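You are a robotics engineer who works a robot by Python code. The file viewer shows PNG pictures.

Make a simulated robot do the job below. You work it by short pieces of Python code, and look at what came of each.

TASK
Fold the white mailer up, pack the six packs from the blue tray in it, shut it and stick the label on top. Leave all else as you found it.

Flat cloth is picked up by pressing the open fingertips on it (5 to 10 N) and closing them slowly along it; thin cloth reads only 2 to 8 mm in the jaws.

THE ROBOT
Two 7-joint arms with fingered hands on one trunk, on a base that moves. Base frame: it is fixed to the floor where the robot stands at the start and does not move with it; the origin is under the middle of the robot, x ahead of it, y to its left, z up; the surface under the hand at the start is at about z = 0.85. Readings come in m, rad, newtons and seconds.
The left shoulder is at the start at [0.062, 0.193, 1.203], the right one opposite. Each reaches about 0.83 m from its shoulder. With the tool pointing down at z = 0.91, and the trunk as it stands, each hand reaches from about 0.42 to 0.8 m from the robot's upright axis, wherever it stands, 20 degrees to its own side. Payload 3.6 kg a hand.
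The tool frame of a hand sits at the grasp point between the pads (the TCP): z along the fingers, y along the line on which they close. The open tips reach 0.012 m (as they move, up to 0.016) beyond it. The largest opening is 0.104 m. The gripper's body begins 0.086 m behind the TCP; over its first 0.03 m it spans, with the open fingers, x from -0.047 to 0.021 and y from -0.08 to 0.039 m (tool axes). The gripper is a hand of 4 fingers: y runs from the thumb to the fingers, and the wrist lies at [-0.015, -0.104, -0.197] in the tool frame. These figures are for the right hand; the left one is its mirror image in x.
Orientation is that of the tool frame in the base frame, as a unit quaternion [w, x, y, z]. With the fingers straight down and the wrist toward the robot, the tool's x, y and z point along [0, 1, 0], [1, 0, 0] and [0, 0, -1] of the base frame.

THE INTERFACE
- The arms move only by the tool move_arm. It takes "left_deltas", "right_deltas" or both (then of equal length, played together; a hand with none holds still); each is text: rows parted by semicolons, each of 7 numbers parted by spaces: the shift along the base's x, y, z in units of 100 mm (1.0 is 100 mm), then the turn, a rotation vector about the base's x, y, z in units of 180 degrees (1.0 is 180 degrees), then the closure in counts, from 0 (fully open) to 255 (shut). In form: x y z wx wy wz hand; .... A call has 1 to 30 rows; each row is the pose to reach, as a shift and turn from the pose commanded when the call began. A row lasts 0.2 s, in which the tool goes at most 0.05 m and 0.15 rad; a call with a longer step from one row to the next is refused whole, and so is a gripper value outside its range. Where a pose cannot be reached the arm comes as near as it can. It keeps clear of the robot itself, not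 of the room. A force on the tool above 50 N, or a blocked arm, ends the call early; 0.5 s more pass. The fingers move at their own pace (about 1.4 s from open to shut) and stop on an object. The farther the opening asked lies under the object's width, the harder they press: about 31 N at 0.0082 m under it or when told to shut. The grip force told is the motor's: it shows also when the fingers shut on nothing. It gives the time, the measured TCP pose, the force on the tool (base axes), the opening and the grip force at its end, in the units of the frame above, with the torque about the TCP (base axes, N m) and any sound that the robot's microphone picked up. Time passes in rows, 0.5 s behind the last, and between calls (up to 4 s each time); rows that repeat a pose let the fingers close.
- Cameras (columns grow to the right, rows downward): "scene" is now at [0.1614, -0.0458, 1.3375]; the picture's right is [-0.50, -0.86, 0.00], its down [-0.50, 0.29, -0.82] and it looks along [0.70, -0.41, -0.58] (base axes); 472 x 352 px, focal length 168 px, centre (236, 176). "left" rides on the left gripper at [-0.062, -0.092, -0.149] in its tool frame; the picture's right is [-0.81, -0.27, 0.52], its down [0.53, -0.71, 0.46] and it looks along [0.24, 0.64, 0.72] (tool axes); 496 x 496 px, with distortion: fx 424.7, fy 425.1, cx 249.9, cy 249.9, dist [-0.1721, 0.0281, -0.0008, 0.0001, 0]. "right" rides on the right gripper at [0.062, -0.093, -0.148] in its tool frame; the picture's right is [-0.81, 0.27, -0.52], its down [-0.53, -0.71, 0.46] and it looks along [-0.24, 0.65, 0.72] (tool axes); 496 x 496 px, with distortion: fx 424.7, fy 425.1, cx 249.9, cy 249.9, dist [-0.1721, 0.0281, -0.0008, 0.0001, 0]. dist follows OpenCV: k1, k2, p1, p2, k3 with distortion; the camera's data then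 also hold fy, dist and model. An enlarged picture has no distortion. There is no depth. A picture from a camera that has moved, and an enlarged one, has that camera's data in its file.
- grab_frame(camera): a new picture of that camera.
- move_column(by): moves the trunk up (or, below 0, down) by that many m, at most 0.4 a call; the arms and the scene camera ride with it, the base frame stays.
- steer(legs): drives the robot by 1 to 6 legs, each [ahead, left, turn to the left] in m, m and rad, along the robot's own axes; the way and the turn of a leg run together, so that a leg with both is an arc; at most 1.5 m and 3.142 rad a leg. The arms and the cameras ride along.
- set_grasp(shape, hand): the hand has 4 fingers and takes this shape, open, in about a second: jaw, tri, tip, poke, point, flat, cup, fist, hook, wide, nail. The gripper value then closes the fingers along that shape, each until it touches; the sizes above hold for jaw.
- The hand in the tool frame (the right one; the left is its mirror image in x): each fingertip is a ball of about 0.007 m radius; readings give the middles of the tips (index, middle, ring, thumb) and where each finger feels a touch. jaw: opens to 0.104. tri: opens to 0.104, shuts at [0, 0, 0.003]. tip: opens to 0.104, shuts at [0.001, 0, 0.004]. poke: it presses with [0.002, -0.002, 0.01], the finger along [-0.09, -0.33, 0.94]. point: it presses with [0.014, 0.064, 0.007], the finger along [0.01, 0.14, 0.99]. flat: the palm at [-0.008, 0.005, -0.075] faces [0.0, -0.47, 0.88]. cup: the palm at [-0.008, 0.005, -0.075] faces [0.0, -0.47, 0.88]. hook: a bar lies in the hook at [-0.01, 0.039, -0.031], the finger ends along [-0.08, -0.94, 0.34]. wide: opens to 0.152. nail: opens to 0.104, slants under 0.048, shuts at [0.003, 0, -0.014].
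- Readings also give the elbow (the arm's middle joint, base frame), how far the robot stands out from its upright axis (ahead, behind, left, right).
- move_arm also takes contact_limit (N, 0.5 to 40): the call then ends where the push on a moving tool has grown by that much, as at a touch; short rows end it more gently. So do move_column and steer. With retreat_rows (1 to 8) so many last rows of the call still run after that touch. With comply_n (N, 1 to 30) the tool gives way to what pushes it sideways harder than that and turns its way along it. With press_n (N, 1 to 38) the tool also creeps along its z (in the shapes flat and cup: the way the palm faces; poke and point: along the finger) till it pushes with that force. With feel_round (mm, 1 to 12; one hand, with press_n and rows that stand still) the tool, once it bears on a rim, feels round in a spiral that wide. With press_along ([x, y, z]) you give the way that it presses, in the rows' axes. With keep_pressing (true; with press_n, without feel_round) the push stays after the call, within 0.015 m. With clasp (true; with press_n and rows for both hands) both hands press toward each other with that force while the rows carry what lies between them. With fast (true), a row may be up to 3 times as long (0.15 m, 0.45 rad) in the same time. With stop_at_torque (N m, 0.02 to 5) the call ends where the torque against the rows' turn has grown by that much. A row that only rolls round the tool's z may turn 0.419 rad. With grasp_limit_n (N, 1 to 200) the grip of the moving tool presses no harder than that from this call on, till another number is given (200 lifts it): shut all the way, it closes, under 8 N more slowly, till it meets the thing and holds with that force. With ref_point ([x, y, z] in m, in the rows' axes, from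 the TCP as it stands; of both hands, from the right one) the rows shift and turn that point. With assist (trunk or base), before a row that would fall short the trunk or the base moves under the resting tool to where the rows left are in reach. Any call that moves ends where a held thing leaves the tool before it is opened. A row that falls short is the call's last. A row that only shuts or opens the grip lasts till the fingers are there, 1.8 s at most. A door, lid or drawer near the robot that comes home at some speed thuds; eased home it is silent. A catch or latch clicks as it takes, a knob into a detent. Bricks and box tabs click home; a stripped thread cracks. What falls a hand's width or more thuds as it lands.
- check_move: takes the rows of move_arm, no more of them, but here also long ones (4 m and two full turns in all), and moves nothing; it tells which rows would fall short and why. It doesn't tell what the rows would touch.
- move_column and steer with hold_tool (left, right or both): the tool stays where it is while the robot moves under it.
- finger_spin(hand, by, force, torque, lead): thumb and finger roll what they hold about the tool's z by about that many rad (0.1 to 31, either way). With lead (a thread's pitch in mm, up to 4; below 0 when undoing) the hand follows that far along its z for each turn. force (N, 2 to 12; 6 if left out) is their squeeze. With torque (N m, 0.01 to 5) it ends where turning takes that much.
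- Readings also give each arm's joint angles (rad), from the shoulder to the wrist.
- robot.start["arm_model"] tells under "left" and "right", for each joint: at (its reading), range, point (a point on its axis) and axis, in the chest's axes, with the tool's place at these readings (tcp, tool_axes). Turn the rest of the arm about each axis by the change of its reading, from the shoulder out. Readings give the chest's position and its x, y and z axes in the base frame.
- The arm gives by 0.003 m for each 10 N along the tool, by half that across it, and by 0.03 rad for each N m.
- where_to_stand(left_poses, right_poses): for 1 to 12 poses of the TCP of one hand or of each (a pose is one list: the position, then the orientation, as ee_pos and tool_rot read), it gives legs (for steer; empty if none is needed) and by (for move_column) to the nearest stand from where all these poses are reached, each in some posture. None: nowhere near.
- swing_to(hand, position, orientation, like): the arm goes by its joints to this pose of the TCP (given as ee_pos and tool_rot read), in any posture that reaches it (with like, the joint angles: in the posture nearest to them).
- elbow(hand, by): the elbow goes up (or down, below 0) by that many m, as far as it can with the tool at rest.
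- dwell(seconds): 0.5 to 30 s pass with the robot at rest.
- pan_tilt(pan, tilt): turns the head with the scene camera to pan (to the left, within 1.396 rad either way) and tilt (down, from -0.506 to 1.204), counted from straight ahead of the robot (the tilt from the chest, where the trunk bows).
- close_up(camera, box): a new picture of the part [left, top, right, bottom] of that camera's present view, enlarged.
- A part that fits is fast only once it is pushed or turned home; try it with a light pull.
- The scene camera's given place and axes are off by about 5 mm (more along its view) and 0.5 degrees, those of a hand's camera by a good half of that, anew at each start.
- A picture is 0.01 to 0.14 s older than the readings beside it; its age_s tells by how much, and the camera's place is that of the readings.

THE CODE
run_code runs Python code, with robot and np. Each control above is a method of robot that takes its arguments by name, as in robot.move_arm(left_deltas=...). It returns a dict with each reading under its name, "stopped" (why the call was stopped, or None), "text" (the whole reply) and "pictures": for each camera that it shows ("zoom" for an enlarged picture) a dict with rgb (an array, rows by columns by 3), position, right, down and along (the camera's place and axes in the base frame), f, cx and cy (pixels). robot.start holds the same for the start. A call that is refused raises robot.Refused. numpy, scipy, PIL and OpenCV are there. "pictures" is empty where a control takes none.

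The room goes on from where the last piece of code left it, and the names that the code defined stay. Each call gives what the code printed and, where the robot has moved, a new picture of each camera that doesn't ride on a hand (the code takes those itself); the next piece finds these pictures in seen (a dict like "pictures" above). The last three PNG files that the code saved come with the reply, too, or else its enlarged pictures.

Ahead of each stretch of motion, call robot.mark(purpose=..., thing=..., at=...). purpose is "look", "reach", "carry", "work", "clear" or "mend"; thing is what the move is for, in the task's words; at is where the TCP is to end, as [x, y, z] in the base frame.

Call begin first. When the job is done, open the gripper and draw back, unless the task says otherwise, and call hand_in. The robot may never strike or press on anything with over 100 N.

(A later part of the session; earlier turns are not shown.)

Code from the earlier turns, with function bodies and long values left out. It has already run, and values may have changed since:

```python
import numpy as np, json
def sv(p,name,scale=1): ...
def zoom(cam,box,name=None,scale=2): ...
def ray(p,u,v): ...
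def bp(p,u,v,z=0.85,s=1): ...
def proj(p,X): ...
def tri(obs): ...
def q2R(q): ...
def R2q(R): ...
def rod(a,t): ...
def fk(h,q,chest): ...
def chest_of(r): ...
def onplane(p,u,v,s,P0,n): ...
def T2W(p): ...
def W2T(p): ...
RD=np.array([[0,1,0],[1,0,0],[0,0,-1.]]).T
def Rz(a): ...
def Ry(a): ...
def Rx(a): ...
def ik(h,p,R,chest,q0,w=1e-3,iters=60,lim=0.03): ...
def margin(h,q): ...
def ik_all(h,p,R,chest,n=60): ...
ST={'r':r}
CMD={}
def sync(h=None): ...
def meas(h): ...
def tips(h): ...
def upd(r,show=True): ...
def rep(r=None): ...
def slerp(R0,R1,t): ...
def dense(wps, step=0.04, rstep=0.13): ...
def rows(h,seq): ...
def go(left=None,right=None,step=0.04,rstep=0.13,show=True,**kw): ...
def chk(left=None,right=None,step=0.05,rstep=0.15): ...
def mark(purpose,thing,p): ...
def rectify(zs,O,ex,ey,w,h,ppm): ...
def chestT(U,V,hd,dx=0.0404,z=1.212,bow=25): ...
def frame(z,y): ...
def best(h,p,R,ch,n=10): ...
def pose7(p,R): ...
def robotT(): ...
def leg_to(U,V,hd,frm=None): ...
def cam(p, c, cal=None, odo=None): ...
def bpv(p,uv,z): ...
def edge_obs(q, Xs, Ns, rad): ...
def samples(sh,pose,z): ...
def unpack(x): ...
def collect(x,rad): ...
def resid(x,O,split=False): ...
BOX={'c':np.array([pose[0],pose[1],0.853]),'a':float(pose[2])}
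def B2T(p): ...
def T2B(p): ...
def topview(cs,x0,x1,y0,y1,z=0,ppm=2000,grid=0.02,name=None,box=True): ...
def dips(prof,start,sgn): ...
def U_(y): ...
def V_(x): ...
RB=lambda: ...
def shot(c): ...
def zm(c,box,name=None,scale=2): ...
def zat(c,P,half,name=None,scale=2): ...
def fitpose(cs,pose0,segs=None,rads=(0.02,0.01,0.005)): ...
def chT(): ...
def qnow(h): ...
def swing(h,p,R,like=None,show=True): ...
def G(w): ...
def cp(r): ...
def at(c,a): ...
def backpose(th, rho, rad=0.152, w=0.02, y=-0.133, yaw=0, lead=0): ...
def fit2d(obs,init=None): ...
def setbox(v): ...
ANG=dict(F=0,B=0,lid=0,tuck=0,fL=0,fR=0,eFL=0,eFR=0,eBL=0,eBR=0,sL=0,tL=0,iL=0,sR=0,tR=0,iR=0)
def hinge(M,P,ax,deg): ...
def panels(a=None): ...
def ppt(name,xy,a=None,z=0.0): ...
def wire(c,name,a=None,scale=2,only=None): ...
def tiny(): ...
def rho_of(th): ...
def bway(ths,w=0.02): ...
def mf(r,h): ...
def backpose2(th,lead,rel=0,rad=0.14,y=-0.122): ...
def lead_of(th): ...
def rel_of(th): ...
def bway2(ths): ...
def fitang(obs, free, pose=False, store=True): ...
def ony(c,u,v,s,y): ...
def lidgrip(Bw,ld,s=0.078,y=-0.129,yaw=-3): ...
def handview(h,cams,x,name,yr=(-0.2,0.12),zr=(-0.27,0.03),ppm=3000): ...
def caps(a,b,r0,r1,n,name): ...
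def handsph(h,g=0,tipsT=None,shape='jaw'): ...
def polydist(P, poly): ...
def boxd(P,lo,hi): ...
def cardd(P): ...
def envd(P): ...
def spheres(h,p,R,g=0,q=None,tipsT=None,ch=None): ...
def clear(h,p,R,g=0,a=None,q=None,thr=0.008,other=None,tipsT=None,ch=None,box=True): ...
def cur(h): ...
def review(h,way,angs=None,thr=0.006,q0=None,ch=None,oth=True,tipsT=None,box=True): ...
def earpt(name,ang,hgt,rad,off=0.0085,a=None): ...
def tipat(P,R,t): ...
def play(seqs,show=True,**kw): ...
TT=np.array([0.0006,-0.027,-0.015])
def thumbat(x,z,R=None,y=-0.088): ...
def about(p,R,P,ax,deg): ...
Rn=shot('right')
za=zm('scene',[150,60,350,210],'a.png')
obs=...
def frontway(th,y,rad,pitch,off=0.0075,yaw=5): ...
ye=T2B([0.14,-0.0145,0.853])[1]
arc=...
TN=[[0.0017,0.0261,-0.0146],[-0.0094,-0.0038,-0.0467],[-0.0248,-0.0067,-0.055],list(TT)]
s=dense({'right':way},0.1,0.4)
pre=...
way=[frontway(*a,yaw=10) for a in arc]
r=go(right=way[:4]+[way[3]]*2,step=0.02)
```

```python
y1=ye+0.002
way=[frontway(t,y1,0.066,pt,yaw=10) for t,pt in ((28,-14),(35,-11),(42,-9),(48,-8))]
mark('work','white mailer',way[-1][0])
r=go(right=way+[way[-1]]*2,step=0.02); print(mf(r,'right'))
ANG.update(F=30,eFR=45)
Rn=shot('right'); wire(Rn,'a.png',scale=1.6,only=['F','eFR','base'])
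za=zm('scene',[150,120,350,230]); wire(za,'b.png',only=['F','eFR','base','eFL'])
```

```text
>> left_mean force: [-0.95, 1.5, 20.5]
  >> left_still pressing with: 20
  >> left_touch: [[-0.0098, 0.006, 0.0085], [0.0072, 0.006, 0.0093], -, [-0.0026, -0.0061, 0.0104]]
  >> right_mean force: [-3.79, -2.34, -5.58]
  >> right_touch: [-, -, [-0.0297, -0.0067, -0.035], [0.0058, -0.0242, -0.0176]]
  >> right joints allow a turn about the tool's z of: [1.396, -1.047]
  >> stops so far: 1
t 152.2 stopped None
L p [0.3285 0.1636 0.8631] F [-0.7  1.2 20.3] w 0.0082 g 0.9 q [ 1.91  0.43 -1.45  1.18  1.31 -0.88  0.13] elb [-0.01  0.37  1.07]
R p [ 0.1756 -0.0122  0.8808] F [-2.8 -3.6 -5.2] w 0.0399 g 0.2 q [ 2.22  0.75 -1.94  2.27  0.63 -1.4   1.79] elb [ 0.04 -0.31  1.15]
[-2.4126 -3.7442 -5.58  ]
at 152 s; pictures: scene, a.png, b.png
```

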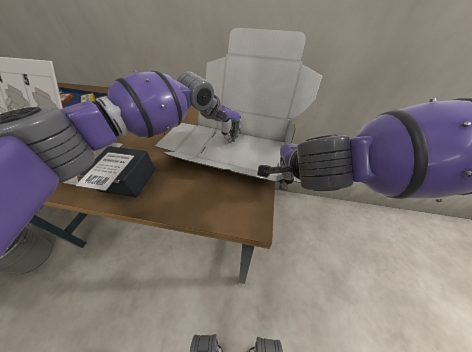

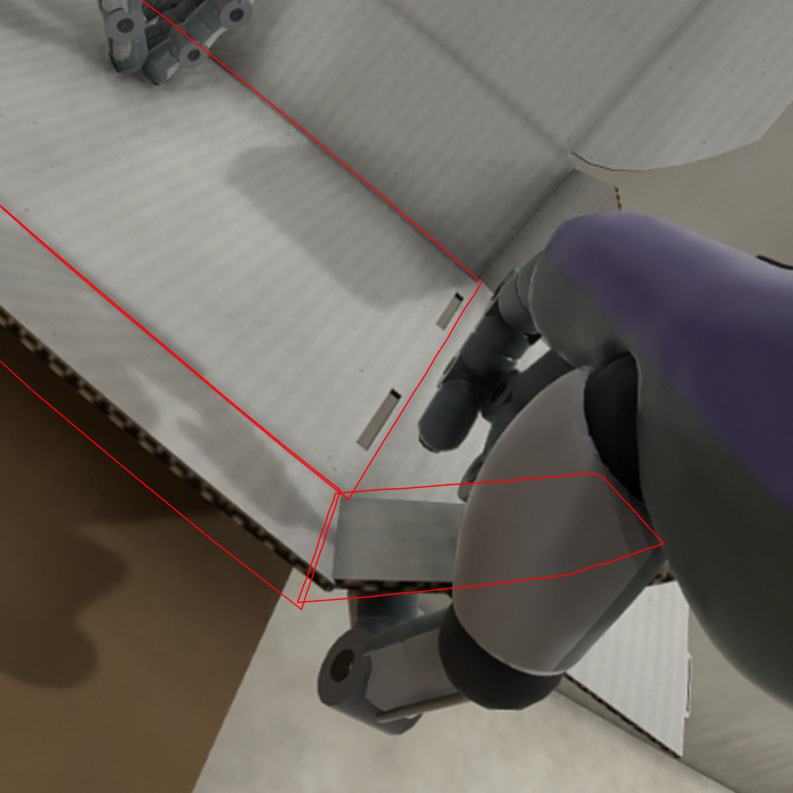

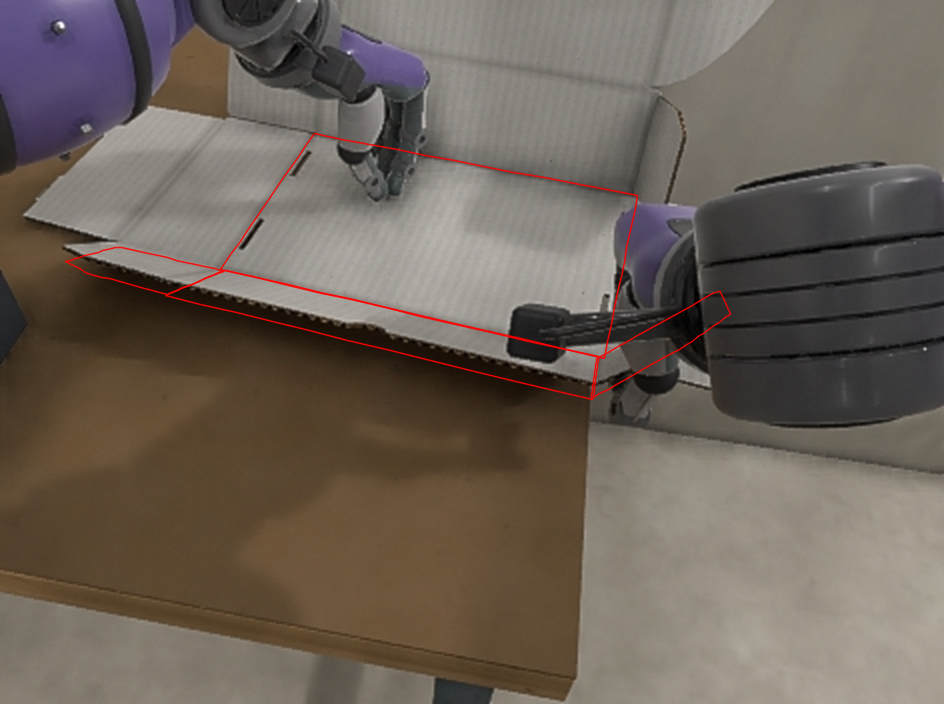

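```python
arc=[(36,y1,0.066,-10),(22,y1+0.002,0.066,-13),(19,y1+0.02,0.065,-14),(20,-0.1,0.064,-14),(28,-0.088,0.064,-12),(40,-0.085,0.064,-9),(52,-0.085,0.064,-6),(64,-0.085,0.064,-3),(77,-0.085,0.064,0),(90,-0.085,0.064,2),(103,-0.085,0.064,3),(115,-0.085,0.064,3),(126,-0.085,0.064,3),(135,-0.085,0.064,3),(142,-0.085,0.064,3)]
way=[frontway(*a,yaw=10) for a in arc]
mark('work','white mailer',way[-1][0])
r=go(right=way+[way[-1]]*2,step=0.025); print(mf(r,'right'))
ANG.update(F=142,eFR=20)
Rn=shot('right'); wire(Rn,'a.png',scale=1.6,only=['F','eFR','base'])
za=zm('scene',[150,100,350,230]); wire(za,'b.png',only=['F','eFR','base','eFL'])
```

```text
>> left_mean force: [3.45, -1.09, 18.84]
  >> left_still pressing with: 20
  >> left_touch: [[-0.0095, 0.0072, 0.0104], [0.0079, 0.0055, 0.01], -, [-0.0033, -0.0063, 0.009]]
  >> right_mean force: [-10.72, 2.67, 7.33]
  >> right_touch: [-, -, -, [0.0014, -0.0229, -0.0077]]
  >> right joints allow a turn about the tool's z of: [1.745, -2.094]
  >> stops so far: 1
t 155.8 stopped None
L p [0.3302 0.1628 0.8636] F [ 2.9  0.4 19.6] w 0.0084 g 1.3 q [ 1.91  0.43 -1.45  1.18  1.31 -0.87  0.13] elb [-0.01  0.37  1.07]
R p [0.2748 0.0365 0.8874] F [-11.1  -0.9   8.3] w 0.0402 g 0.0 q [ 2.18  0.52 -1.8   1.66  1.03 -1.21  1.39] elb [ 0.08 -0.25  1.14]
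[-10.8247  -2.2075   7.33  ]
at 156 s; pictures: scene, a.png, b.png
```

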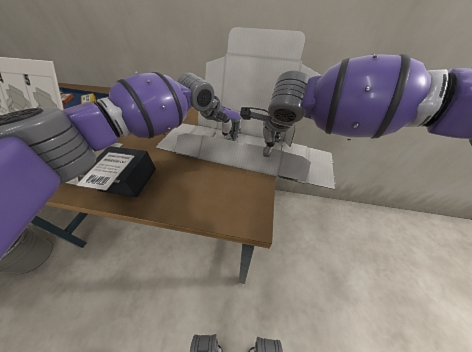

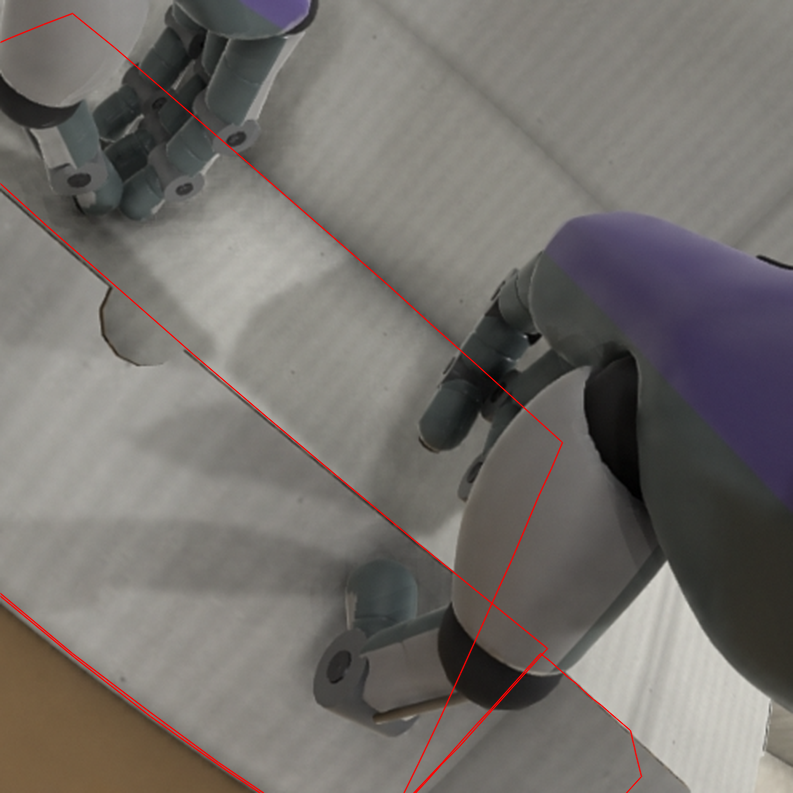

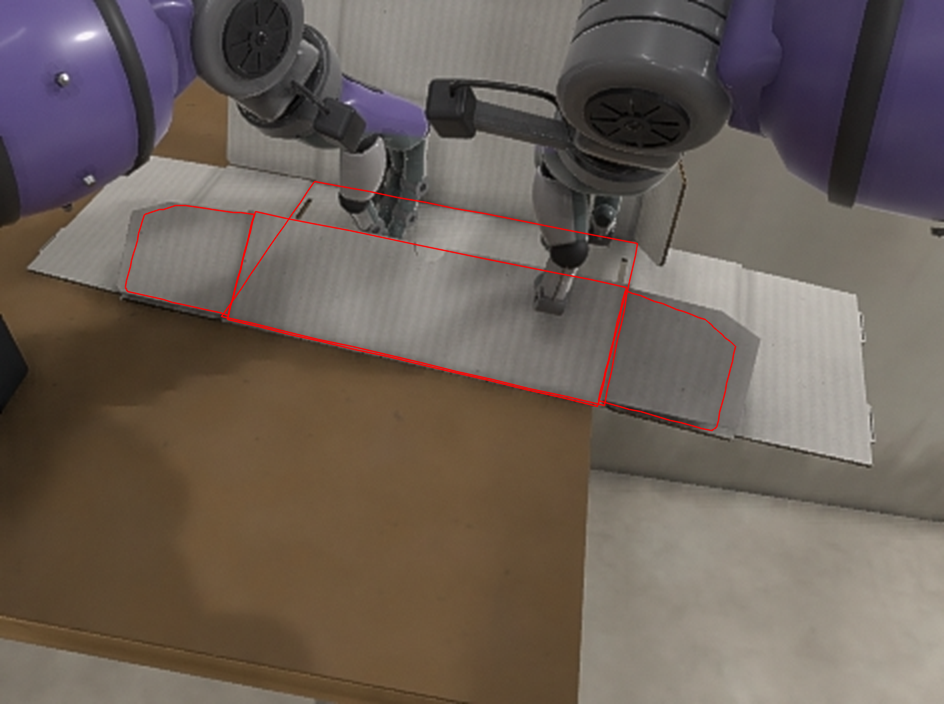

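```python
way=[frontway(t,-0.085,0.064,2,yaw=10) for t in (130,115,100,85,70,58)]
mark('clear','white mailer',way[-1][0])
r=go(right=way,step=0.025)
ANG.update(F=77,eFR=18)
Rn=shot('right'); za=zm('scene',[150,100,350,230]); wire(za,'b.png',only=['F','eFR','base','eFL','B','eBR','eBL'])
```

```text
>> left_still pressing with: 20
  >> left_touch: [[-0.0086, 0.0064, 0.0089], [0.0089, 0.006, 0.0104], -, [-0.0027, -0.0059, 0.0099]]
  >> right joints allow a turn about the tool's z of: [1.92, -3.84]
  >> stops so far: 1
t 157.5 stopped None
L p [0.3305 0.1627 0.8635] F [-0.5  0.6 21.9] w 0.0084 g 1.6 q [ 1.91  0.43 -1.44  1.18  1.31 -0.88  0.13] elb [-0.01  0.37  1.07]
R p [0.1907 0.0437 0.886 ] F [-0.3  0.3  0.2] w 0.0378 g 0.2 q [ 2.22  0.56 -1.83  2.    0.94 -1.36  1.66] elb [ 0.07 -0.26  1.15]
at 157 s; pictures: scene, b.png
```

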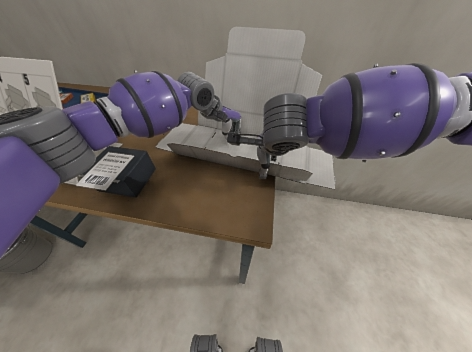

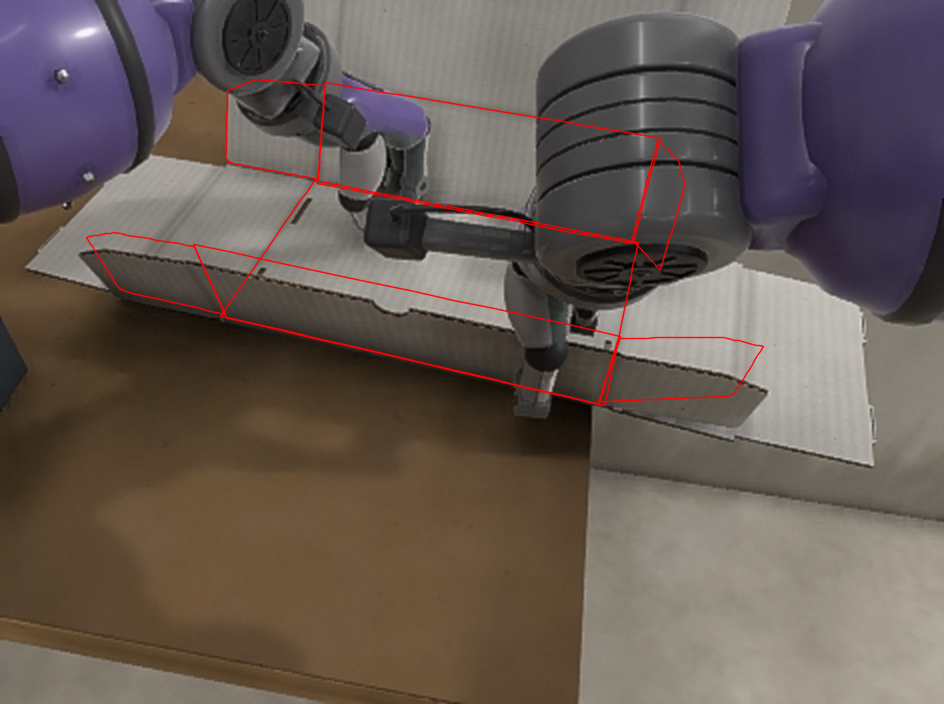

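```python
obs=[(za,80,252,2,'eFL',(-.1475,.213)),(za,767,391,2,'eFR',(-.1475,-.213)),(za,612,352,2,'F',(-.1652,-.13)),(za,409,309,2,'F',(-.1652,-.011)),(za,372,301,2,'F',(-.1652,.011)),(za,26,270,2,'iL',(-.0815,.2952)),(za,872,464,2,'iR',(-.0815,-.2952)),(za,228,91,2,'eBL',(.1475,.213))]
fitang(obs,['F','eFR','eFL','B'],pose=False)
print(ST['r']['right_fingertips'],T2B(tips('right')))
wire(Rn,'a.png',scale=1.6)
```

```text
{'F': 68.6, 'eFR': 4.0, 'eFL': -1.8, 'B': 66.1}  res px [1.4 0.7 4.3 1.8 1.1 4.4 2.7 0.8]
[[0.0017, 0.0261, -0.0146], [-0.0094, -0.0038, -0.0467], [-0.0248, -0.0067, -0.055], [0.0013, -0.0281, -0.015]] [[-0.0756 -0.0748  0.0467]
 [-0.102  -0.0907  0.0798]
 [-0.1019 -0.1063  0.0882]
 [-0.1288 -0.0847  0.0489]]
at 157 s; pictures: a.png
```

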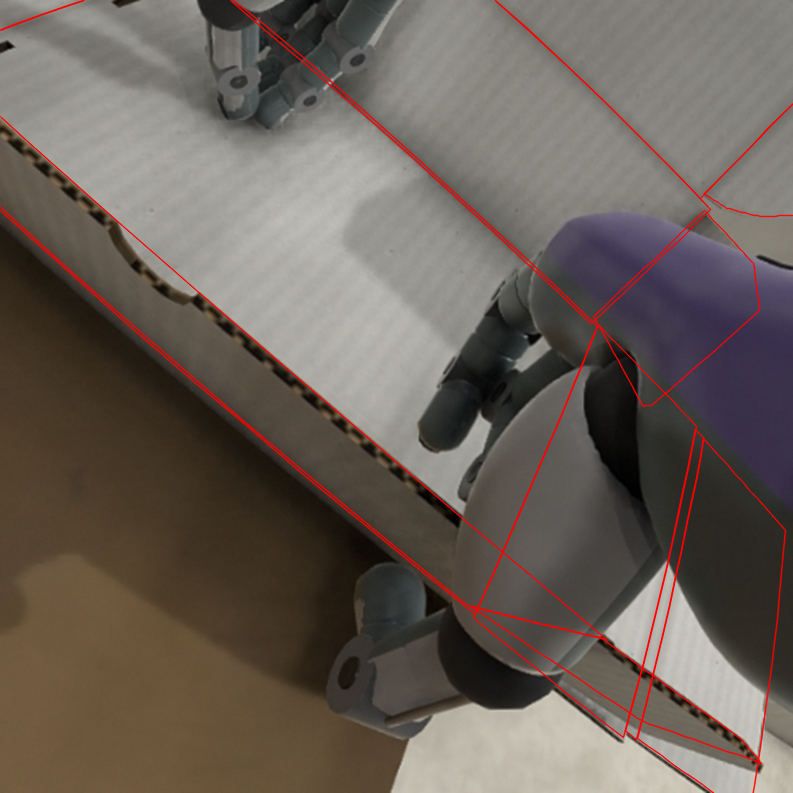

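```python
p0,R0=CMD['right']
Re=RB()@Ry(-8)@Rz(65)@RD
IDN=np.array([0.001,0.059,0.003])
TNo=[list(IDN),[-0.0094,-0.0038,-0.0467],[-0.0248,-0.0067,-0.055],[0,-0.06,0.002]]
fx=RB()@np.array([1.,0,0])
pre=[(p0-fx*0.008+[0,0,0.02],R0,150),(p0-fx*0.012+[0,-0.02,0.06],slerp(R0,Re,0.15),110),(tipat(B2T([-0.14,-0.16,0.105]),slerp(R0,Re,0.65),IDN),slerp(R0,Re,0.65),0),(tipat(B2T([-0.138,-0.192,0.07]),Re,IDN),Re,0),(tipat(B2T([-0.134,-0.196,0.04]),Re,IDN),Re,0)]
angs=[0,15,30,45,60,75,90,105,120,132,143]
way=[(tipat(earpt('eFR',an,0.036,0.066),Re,IDN),Re,0) for an in angs]
review('right',pre+way,[{}]*5+[{'eFR':a} for a in angs],tipsT=TNo,thr=0.008)
s=dense({'right':pre+way},0.1,0.4); print(robot.check_move(right_deltas=rows('right',s['right']))['text']); tiny()
```

```text
0 [-0.11  -0.081  0.052] m0.47  {}
1 [-0.112 -0.101  0.092] m0.39  {}
2 [-0.181 -0.203  0.106] m0.03 IKERR 0.008 {}
3 [-0.162 -0.246  0.07 ] m0.12  {}
4 [-0.158 -0.25   0.04 ] m0.15  {}
5 [-0.133 -0.25   0.028] m0.25  {'eFR:indexP': -4, 'eFR:index': -3, 'eFR:indexTip': 1, 'eFR:middleP': 1}
6 [-0.117 -0.25   0.034] m0.31  {'eFR:indexP': -3, 'eFR:index': -2, 'eFR:indexTip': 1, 'eFR:middleP': 3}
7 [-0.101 -0.246  0.041] m0.36  {'eFR:indexP': -2, 'eFR:index': -2, 'eFR:indexTip': 2, 'eFR:middleP': 7}
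8 [-0.087 -0.238  0.046] m0.42  {'eFR:indexP': -1, 'eFR:index': -1, 'eFR:indexTip': 2}
9 [-0.075 -0.226  0.051] m0.46  {'eFR:indexP': 0, 'eFR:index': 0, 'eFR:indexTip': 2}
10 [-0.067 -0.211  0.054] m0.50  {'eFR:indexP': 1, 'eFR:index': 1, 'eFR:indexTip': 2}
11 [-0.063 -0.194  0.056] m0.52  {'eFR:indexP': 2, 'eFR:index': 1, 'eFR:indexTip': 2}
12 [-0.062 -0.176  0.056] m0.53  {'eFR:indexP': 3, 'eFR:index': 2, 'eFR:indexTip': 2}
13 [-0.066 -0.16   0.054] m0.53  {'eFR:indexP': 3, 'eFR:index': 2, 'eFR:indexTip': 2}
14 [-0.072 -0.147  0.052] m0.52  {'eFR:indexP': 4, 'eFR:index': 2, 'eFR:indexTip': 2}
15 [-0.08  -0.137  0.049] m0.50  {'eFR:indexP': 4, 'eFR:index': 2, 'eFR:indexTip': 1}
every row is in reach
right fingertips at the last pose, as now bent (base frame): [[0.507, -0.617, 0.918], [0.486, -0.642, 0.95], [0.493, -0.656, 0.96], [0.465, -0.651, 0.916]]
at 157 s; pictures: scene, none.png
```

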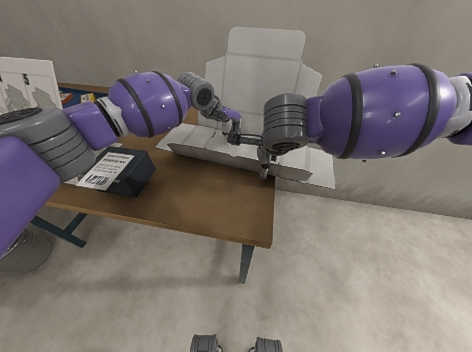

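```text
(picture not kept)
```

```python
pre[2]=(tipat(B2T([-0.085,-0.145,0.11]),slerp(R0,Re,0.7),IDN),slerp(R0,Re,0.7),0)
pre[3]=(tipat(B2T([-0.134,-0.19,0.092]),Re,IDN),Re,0)
mark('reach','white mailer',pre[-1][0])
r=go(right=pre,step=0.03,rstep=0.145,show=False); print(r['stopped'],r.get('right_touch'),r['right_fingertips'])
if not r.get('bad'):
    mark('work','white mailer',way[-1][0])
    r=go(right=way+[way[-1]]*2,step=0.03); print(mf(r,'right'))
ANG['eFR']=143
za=zm('scene',[200,100,350,210]); wire(za,'b.png',only=['F','eFR','base','eFL','B','eBR','eBL'])
```

```text
None None [[0.0007, 0.0537, 0.0038], [-0.0094, -0.0038, -0.0467], [-0.0248, -0.0067, -0.055], [-0.0001, -0.0588, 0.0022]]
  >> left_mean force: [-0.16, 0.45, 19.53]
  >> left_still pressing with: 20
  >> left_touch: [[-0.0094, 0.0059, 0.0093], [0.0081, 0.0056, 0.0098], -, [-0.0027, -0.0073, 0.0107]]
  >> right_mean force: [0.03, -0.16, 0.47]
  >> right_touch: [[0.0055, 0.0613, 0.0032], -, -, -]
  >> right joints allow a turn about the tool's z of: [2.618, -3.142]
  >> stops so far: 1
t 163.3 stopped None
L p [0.3305 0.1626 0.8636] F [-1.1  0.7 20.3] w 0.0083 g 1.3 q [ 1.92  0.43 -1.45  1.18  1.32 -0.88  0.13] elb [-0.01  0.37  1.07]
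R p [ 0.2067 -0.0145  0.9016] F [-0.7 -0.4  0.6] w 0.1041 g 0.0 q [ 2.28  0.94 -1.89  2.02  1.22 -0.71  0.35] elb [ 0.01 -0.36  1.15]
[ 0.096  -0.1315  0.47  ]
at 163 s; pictures: scene, b.png
```

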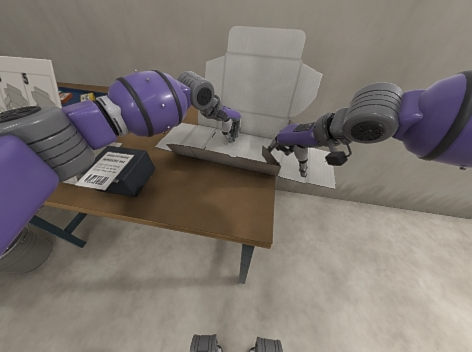

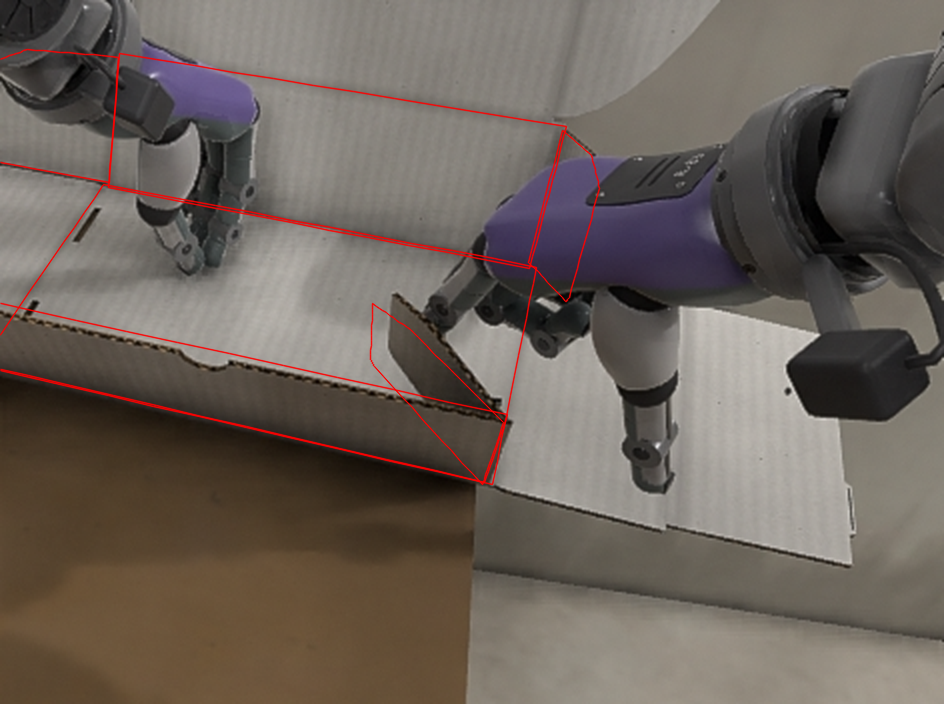

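```python
def rollpose(side,ts,ph,rr,tilt,yaw,w,off=0.008,x=0.0):
    s=1 if side=='L' else -1
    R=RB()@Rz(-s*yaw)@Ry(-tilt)@RD
    P=ppt('i'+side,(x,s*(0.2184+rr)),{'s'+side:ts,'t'+side:ph/2,'i'+side:ph/2},-0.003-off)
    t=np.array([0.011*s,w/2+0.007,0.004])
    return tipat(P,R,t),R,G(w)
def rang(side,ts,ph): return {'s'+side:ts,'t'+side:ph/2,'i'+side:ph/2}
ANG.update(eFR=72)
P1=[(0,0,0.105,45,72,0.104,-0.03),(0,0,0.103,48,72,0.104,0.024),(0,0,0.058,48,72,0.104,0.024)]
P2=[(8,0,0.056,48,73,0.104),(22,0,0.055,48,75,0.104),(37,0,0.055,46,78,0.104),(52,0,0.055,44,81,0.104),(66,0,0.055,42,84,0.104),(79,0,0.055,39,87,0.104),(91,0,0.055,36,90,0.104),
 (91,20,0.055,33,90,0.104),(91,40,0.055,29,90,0.104),(91,58,0.055,25,90,0.095),(91,75,0.055,21,90,0.085)]
P3=[(91,90,0.055,18,90,0.072),(91,103,0.055,15,90,0.063),(91,118,0.055,12,90,0.056),(91,133,0.054,8,90,0.048),(91,148,0.052,5,90,0.037),(90,160,0.05,2,90,0.027),(90,170,0.048,0,90,0.019),(90,180,0.046,0,90,0.011)]
way=[rollpose('R',*a) for a in P1+P2+P3]
review('right',way,[{**rang('R',a[0],a[1]),**({'eFR':90,'eBR':90,'F':88,'B':88} if a[1]>60 else {})} for a in P1+P2+P3],thr=0.005)
for a,(p,R,g) in zip(P3,way[-len(P3):]): print(a[1],'thumb',T2B(p+R@[0,-a[5]/2-0.0075,0.003]).round(4))
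s=dense({'right':way},0.3,1); print(robot.check_move(right_deltas=rows('right',s['right']))['text']); tiny()
```

```text
0 [-0.024 -0.362 -0.012] m0.51  {}
1 [-0.024 -0.358 -0.068] m0.53  {}
2 [-0.024 -0.313 -0.068] m0.54  {'iR:indexP': -3, 'iR:index': 0, 'iR:middleP': 4, 'iR:middle': -4, 'iR:ring': 1}
3 [-0.023 -0.312 -0.032] m0.53  {'iR:indexP': -2, 'iR:index': -8, 'iR:indexTip': 0, 'iR:middle': -7, 'iR:middleTip': 1, 'iR:ring': -8, 'iR:ringTip': -1}
4 [-0.022 -0.305  0.001] m0.51  {'iR:indexP': -2, 'iR:index': -8, 'iR:indexTip': -1, 'iR:middle': -8, 'iR:middleTip': 1, 'iR:ring': -4, 'iR:ringTip': 0}
5 [-0.02  -0.292  0.035] m0.49  {'iR:indexP': 2, 'iR:index': -2, 'iR:indexTip': -1, 'iR:middle': -4, 'iR:middleTip': 1, 'iR:ring': 0, 'iR:ringTip': 2}
6 [-0.018 -0.27   0.065] m0.47  {'iR:index': 0, 'iR:indexTip': -1, 'iR:middle': 0, 'iR:middleTip': 1, 'iR:ring': 3, 'iR:ringTip': 2}
7 [-0.016 -0.244  0.086] m0.46  {'iR:index': 2, 'iR:indexTip': -1, 'iR:middle': 3, 'iR:middleTip': 1, 'iR:ringTip': 3}
8 [-0.014 -0.217  0.1  ] m0.44  {'iR:index': 4, 'iR:indexTip': 0, 'iR:middle': 4, 'iR:middleTip': 1, 'iR:ringTip': 3}
9 [-0.011 -0.191  0.107] m0.42  {'iR:indexTip': 1, 'iR:middleTip': 1, 'iR:ringTip': 3}
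10 [-0.011 -0.172  0.109] m0.40  {'iR:indexTip': 1, 'iR:middleTip': 1, 'iR:ringTip': 4}
11 [-0.011 -0.154  0.105] m0.36  {'iR:indexTip': 1, 'iR:middleTip': 1, 'iR:ringTip': 4}
12 [-0.011 -0.138  0.099] m0.32  {'iR:indexTip': 1, 'iR:middleTip': 1, 'iR:ringTip': 5}
13 [-0.011 -0.125  0.09 ] m0.28  {'iR:indexTip': 1, 'iR:middleTip': 1}
14 [-0.011 -0.114  0.08 ] m0.25  {'iR:indexTip': 1, 'iR:middleTip': 1}
15 [-0.011 -0.109  0.07 ] m0.22  {'iR:indexTip': 1, 'iR:middleTip': 1, 'iR:ringTip': 5}
16 [-0.011 -0.109  0.058] m0.19  {'eFR:thumbTip': 5, 'sR:thumb': 3, 'sR:thumbTip': 2, 'iR:indexTip': 1, 'iR:middleTip': 1, 'iR:ringTip': 5}
17 [-0.011 -0.112  0.048] m0.14  {'eFR:thumbTip': 5, 'sR:thumb': 2, 'sR:thumbTip': 2, 'iR:indexTip': 1, 'iR:middleTip': 1, 'iR:ringTip': 4}
18 [-0.011 -0.116  0.04 ] m0.10  {'eFR:thumb': 5, 'eFR:thumbTip': 4, 'sR:thumb': 2, 'sR:thumbTip': 1, 'iR:indexTip': 1, 'iR:middleTip': 1, 'iR:ringTip': 4}
19 [-0.011 -0.121  0.037] m0.07  {'eFR:thumb': 5, 'eFR:thumbTip': 4, 'sR:thumb': 1, 'sR:thumbTip': 1, 'iR:indexTip': 1, 'iR:middleTip': 1, 'iR:ringTip': 3}
20 [-0.011 -0.126  0.035] m0.04  {'eFR:thumbTip': 5, 'sR:thumb': 2, 'sR:thumbTip': 1, 'iR:indexTip': 1, 'iR:middleTip': 1, 'iR:ringTip': 3}
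21 [-0.011 -0.13   0.034] m0.04  {'eFR:indexTip': 4, 'eFR:thumbTip': 5, 'sR:thumb': 2, 'sR:thumbTip': 1, 'iR:index': 5, 'iR:indexTip': 1, 'iR:middleTip': 1, 'iR:ringTip': 2}
90 thumb [-0.011  -0.1547  0.0639]
103 thumb [-0.011  -0.1462  0.0574]
118 thumb [-0.011  -0.1427  0.0478]
133 thumb [-0.011  -0.1425  0.0406]
148 thumb [-0.011 -0.142  0.035]
160 thumb [-0.011  -0.1423  0.0334]
170 thumb [-0.011  -0.1425  0.0324]
180 thumb [-0.011  -0.1427  0.0314]
every row is in reach
right fingertips at the last pose, as now bent (base frame): [[0.58, -0.605, 0.886], [0.561, -0.666, 0.935], [0.575, -0.675, 0.943], [0.53, -0.711, 0.886]]
at 163 s; pictures: scene, none.png
```

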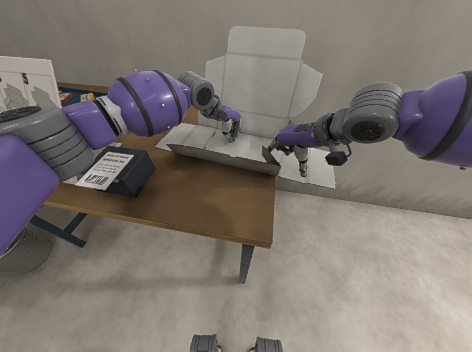

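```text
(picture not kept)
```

```python
w1=[(tipat(earpt('eFR',an,0.036,0.066),Re,IDN),Re,0) for an in (152,152,130,105,80,58)]
P1=[(0,0,0.108,42,72,0.104,-0.035),(0,0,0.104,48,72,0.104,0.03),(0,0,0.058,48,72,0.104,0.03)]
pw=[rollpose('R',*a) for a in P1]
mark('work','white mailer',w1[0][0])
r=go(right=w1[:2],show=False)
mark('reach','white mailer',pw[0][0])
r=go(right=w1[2:]+[pw[0]],step=0.04,rstep=0.14,show=False); print(r['stopped'])
r=upd(robot.set_grasp(shape='jaw',hand='right'),False)
mark('reach','white mailer',pw[-1][0])
r=go(right=pw[1:],step=0.03)
print(T2B(tips('right')))
za=zm('scene',[200,90,390,230]); wire(za,'b.png',only=['F','eFR','base','eFL','B','eBR','eBL','sR','iR'])
```

```text
None
  >> left_still pressing with: 20
  >> left_touch: [[-0.0092, 0.0062, 0.0092], [0.0082, 0.0059, 0.0106], -, [-0.0024, -0.0067, 0.0099]]
  >> right_touch: [-, [-0.0092, 0.0724, -0.031], -, -]
  >> right joints allow a turn about the tool's z of: [1.396, -1.571]
  >> stops so far: 1
t 169.9 stopped None
L p [0.3307 0.1625 0.8636] F [-0.6  0.4 18.8] w 0.0083 g 1.2 q [ 1.92  0.43 -1.45  1.18  1.32 -0.88  0.13] elb [-0.01  0.37  1.07]
R p [ 0.2421 -0.196   0.7785] F [0.4 0.4 0.6] w 0.1041 g 0.1 q [ 0.85  0.86 -0.39  1.07  2.56 -1.14 -1.85] elb [-0.11 -0.37  0.93]
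[[-0.0149 -0.2718 -0.0332]
 [ 0.0018 -0.2752 -0.0327]
 [ 0.0162 -0.2842 -0.03  ]
 [-0.0334 -0.349  -0.1196]]
at 170 s; pictures: scene, b.png
```

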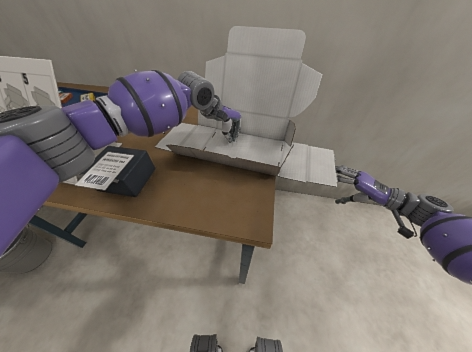

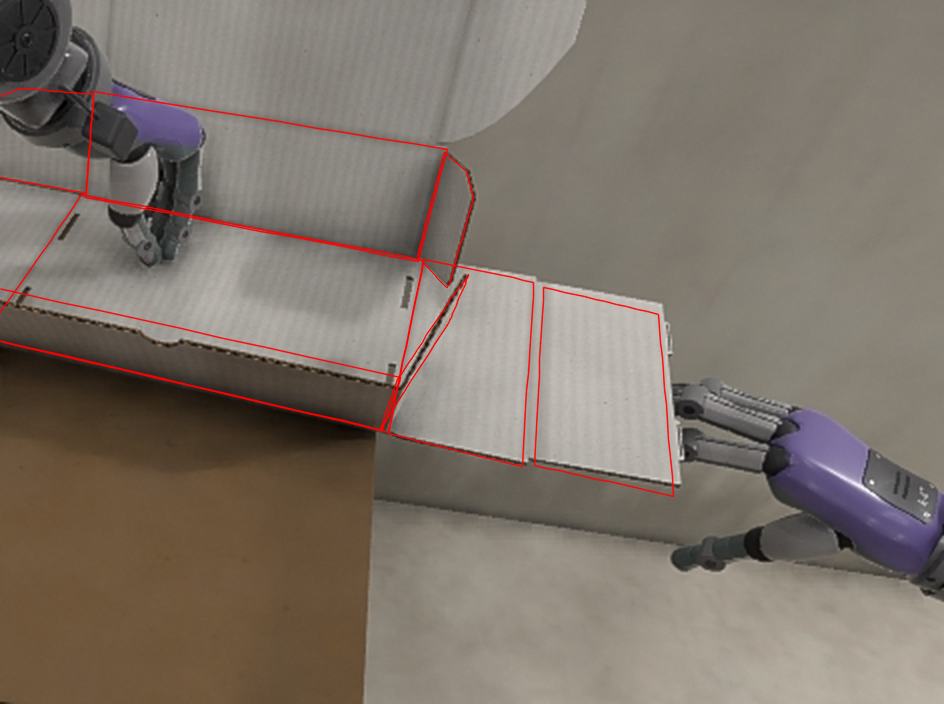

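```python
way=[rollpose('R',*a) for a in P2[:7]]
mark('work','white mailer',way[-1][0])
r=go(right=way+[way[-1]]*2,step=0.03); print(mf(r,'right'))
ANG.update(rang('R',91,0)); ANG.update(eFR=90,eBR=90,F=64)
za=zm('scene',[220,70,350,190]); wire(za,'b.png',only=['F','eFR','base','eFL','B','eBR','eBL','sR','iR'])
sv(shot('right'),'a.png',1.6)
```

```text
>> left_mean force: [-0.71, 0.94, 19.47]
  >> left_still pressing with: 20
  >> left_touch: [[-0.0087, 0.0061, 0.0094], [0.0082, 0.0063, 0.0104], -, [-0.003, -0.0067, 0.0099]]
  >> right_mean force: [-0.12, -0.46, -0.36]
  >> right_touch: [[0.0108, 0.0661, 0.0072], -, -, -]
  >> right joints allow a turn about the tool's z of: [3.84, -1.92]
  >> stops so far: 1
t 173.0 stopped None
L p [0.3307 0.1625 0.8636] F [ 0.1  0.9 19.2] w 0.0083 g 1.4 q [ 1.92  0.43 -1.45  1.18  1.32 -0.88  0.13] elb [-0.01  0.37  1.07]
R p [ 0.2667 -0.0743  0.961 ] F [-0.1 -0.6  0.5] w 0.102 g 0.1 q [ 1.39  0.83 -0.57  1.35  2.14 -1.22 -1.16] elb [-0.02 -0.35  1.  ]
[ 0.0898 -0.4668 -0.36  ]
at 173 s; pictures: scene, b.png, a.png
```

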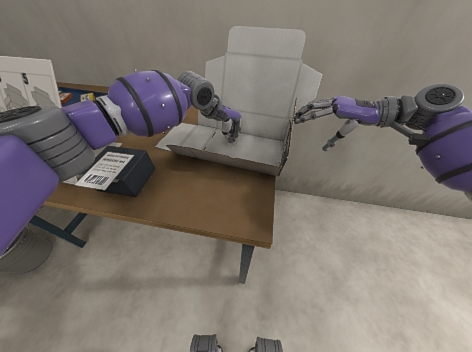

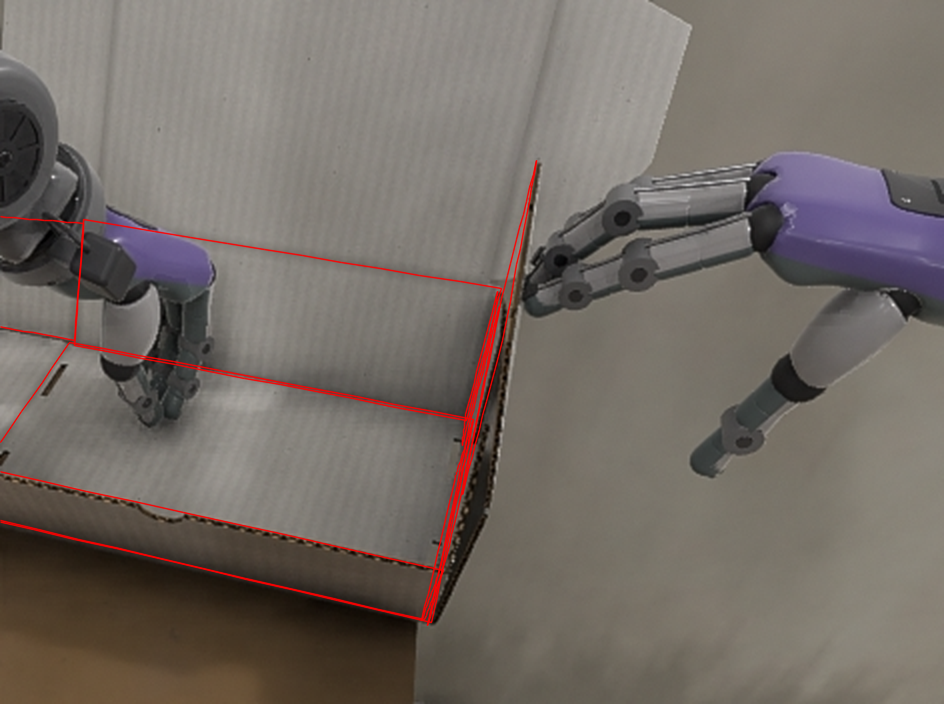

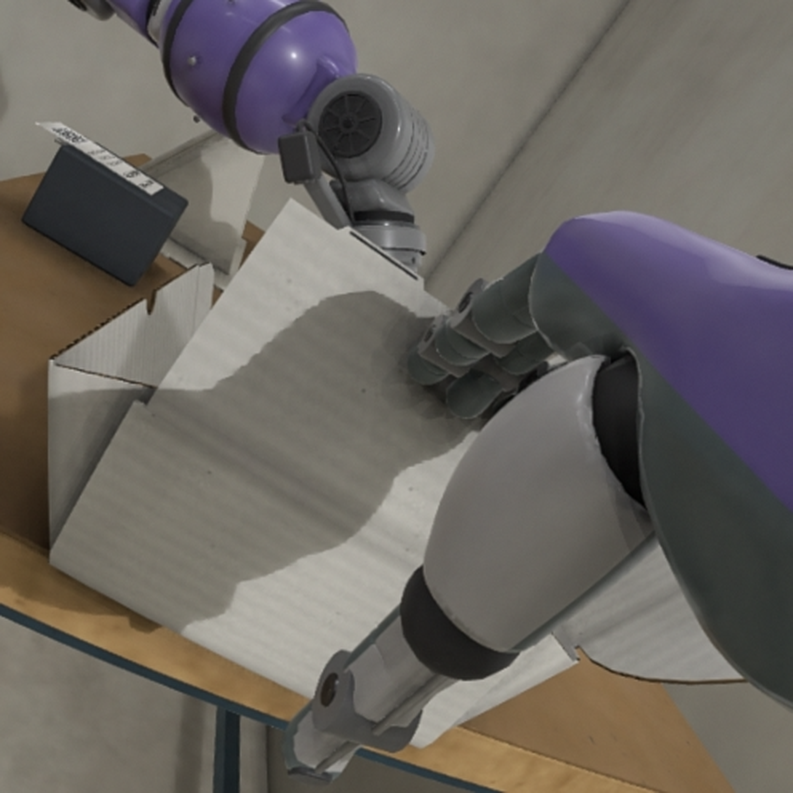

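```python
Rn=shot('right')
obs=[(Rn,133,400,1.6,'sR',(-.088,-.2115),-.003),(Rn,290,199,1.6,'iR',(-.0815,-.2952),-.003),(Rn,146,405,1.6,'iR',(-.0845,-.2184),-.003),(Rn,49,361,1.6,'F',(-.1652,-.13),-.003),(za,486,517,2,'sR',(-.088,-.2115),-.0015),(za,539,162,2,'iR',(.0815,-.2952),-.0015),(za,441,572,2,'F',(-.1652,-.13)),(Rn,576,647,1.6,'B',(.1652,-.13),-.003),(Rn,51,562,1.6,'sR',(-.088,-.1336),-.003),(Rn,156,387,1.6,'eFR',(-.161,-.165),-.003)]
ANG.update(sR=80,tR=12,iR=12)
fitang(obs[:-1],['F','B','sR','tR','iR'],pose=False)
zat('right',ppt('sR',(-.088,-.2)),70,'a.png',1.5)
```

```text
{'F': 66.5, 'B': 72.0, 'sR': 83.9, 'tR': -20.8, 'iR': 37.6}  res px [11.2 10.7 11.7  8.   3.   3.7  8.9  7.3 15.2]
at 173 s; pictures: a.png
```

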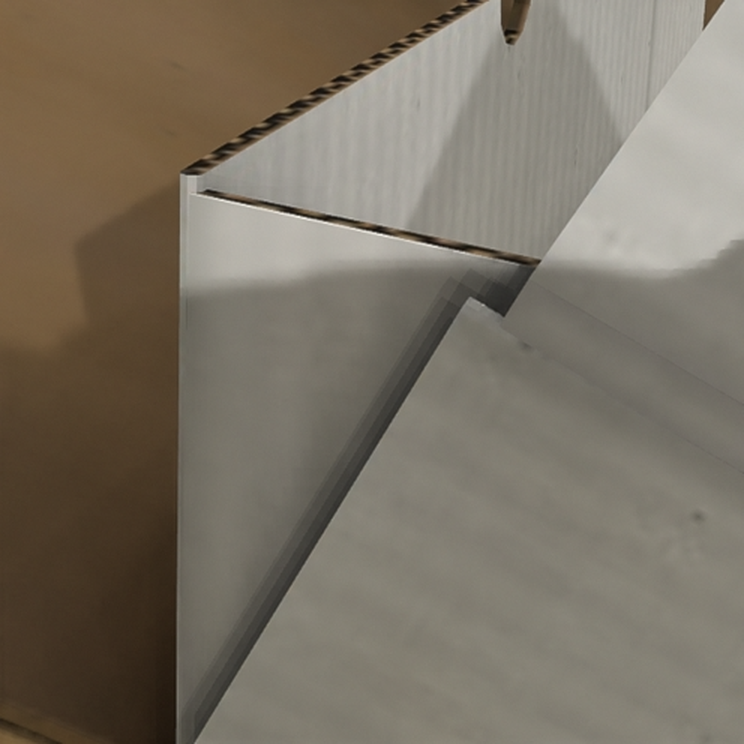

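```python
obs=obs[:-1]+[(za,186,517,2,'F',(-.1652,-.011)),(za,137,506,2,'F',(-.1652,.011)),(za,42,394,2,'base',(.028,.129)),(za,67,365,2,'base',(.064,.124)),(za,692,26,2,'fR',(.305,-.1916)),(za,432,624,2,'F',(-.0867,-.13),-.003)]
for ZH in (0.001,0,-0.0015):
    ANG.update(tR=10,iR=10); print(ZH); fitang(obs,['F','B','sR','iR','lid'],pose=True,store=False)
tiny()
```

```text
0.001
{'F': 62.9, 'B': 74.1, 'sR': 83.7, 'iR': 6.8, 'lid': -15.6} [302.7 112.   -6.3] res px [ 3.7 11.8 16.1 15.1  7.   6.6  5.   0.6  9.6  3.3  1.6  0.4  3.1  2.2  6.3]
0
{'F': 62.5, 'B': 73.6, 'sR': 83.4, 'iR': 6.2, 'lid': -14.1} [302.9 112.2  -6.3] res px [ 5.8  8.3 13.1 13.9  5.   4.7  4.4  1.3  8.5  3.2  1.5  0.6  2.8  2.3  6.5]
-0.0015
{'F': 61.9, 'B': 73.1, 'sR': 82.7, 'iR': 5.9, 'lid': -12.0} [303.4 112.5  -6.2] res px [ 9.8  2.6  7.9 11.9  3.9  1.7  3.8  3.9  6.7  3.   1.2  1.   2.5  2.3  6.8]
at 173 s; pictures: none.png
```

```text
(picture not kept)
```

```python
ZH=-0.0015; BOX.update(c=np.array([0.3025,0.1123,0.853]),a=-6.4); ANG.update(F=62,B=72,lid=-8)
def pinchroll(side,ph,rr,zT,ts=90,x=0.0,sq=0.0,yaw=90):
    s=1 if side=='L' else -1
    F=T2B(ppt('i'+side,(x,s*(0.2184+rr)),rang(side,ts,ph),-0.003-0.0075)); T=T2B(ppt('s'+side,(x,s*(0.1336+zT+0.0015)),rang(side,ts,ph),-0.003-0.007))
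    d=F-T; w=np.linalg.norm(d)-0.0145-sq; tilt=np.degrees(np.arctan2(d[2],-s*d[1]))
    R=RB()@Rz(-s*yaw)@Ry(-tilt)@RD
    return B2T((F+T)/2)-R@[0.011*s,0,0.0035],R,G(max(w,0)),tilt
Q=[(35,0.048,0.066),(50,0.048,0.065),(65,0.049,0.063),(80,0.05,0.06),(95,0.05,0.056),(110,0.05,0.051),(122,0.05,0.046)]
w=[pinchroll('R',*a) for a in Q]; print([(round(a[3]),a[2]) for a in w]); way=[a[:3] for a in w]
review('right',way,[{**rang('R',90,a[0]),'F':85,'B':85} for a in Q],thr=0.001)
mark('work','white mailer',way[-1][0])
r=go(right=[way[0]]*2+way[1:]+[way[-1]]*2,step=0.012,rstep=0.1); print(mf(r,'right'))
ANG.update(rang('R',90,122)); ANG.update(F=85,B=85)
za=zm('scene',[220,70,350,190],'b.png')
sv(shot('right'),'a.png',1.6)
```

```text
[(63, 122), (53, 119), (42, 115), (33, 114), (25, 117), (18, 125), (14, 135)]
0 [-0.011 -0.13   0.098] m0.44  {'sR:thumbTip': 1, 'iR:indexTip': 0, 'iR:middleTip': 0}
1 [-0.011 -0.124  0.095] m0.56  {'sR:thumbTip': 1, 'iR:indexTip': 0, 'iR:middleTip': 0}
2 [-0.011 -0.118  0.09 ] m0.69  {'sR:thumbTip': 1, 'iR:indexTip': 0, 'iR:middleTip': 0}
3 [-0.011 -0.114  0.083] m0.82  {'sR:thumbTip': 1, 'iR:indexTip': 0, 'iR:middleTip': 0}
4 [-0.011 -0.111  0.074] m0.89  {'sR:thumbTip': 1, 'iR:indexTip': 0, 'iR:middleTip': 0}
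5 [-0.011 -0.111  0.065] m0.86  {'sR:thumbTip': 1, 'iR:indexTip': 0, 'iR:middleTip': 0}
6 [-0.011 -0.112  0.057] m0.83  {'sR:thumbTip': 1, 'iR:indexTip': 0, 'iR:middleTip': 0}
  >> left_mean force: [3.71, -0.26, 19.02]
  >> left_still pressing with: 20
  >> left_touch: [[-0.0094, 0.0076, 0.0092], [0.0085, 0.0072, 0.011], -, [-0.0028, -0.0062, 0.01]]
  >> right_mean force: [-3.11, -4.85, 38.06]
  >> right_touch: [[0.0095, 0.0399, 0.0117], [-0.0071, 0.04, 0.0116], -, -]
  >> right joints allow a turn about the tool's z of: [3.84, -1.047]
  >> stops so far: 1
t 177.5 stopped None
L p [0.3302 0.1634 0.8627] F [ 2.8  0.  19.7] w 0.0082 g 1.4 q [ 1.92  0.43 -1.45  1.18  1.31 -0.87  0.13] elb [-0.01  0.37  1.07]
R p [0.2805 0.0032 0.9355] F [-1.4 -3.  38.5] w 0.0512 g 23.4 q [ 1.64  0.67 -0.87  1.34  1.81 -1.18 -0.89] elb [ 0.03 -0.3   1.03]
[-0.759  -5.7113 38.06  ]
at 177 s; pictures: scene, b.png, a.png
```

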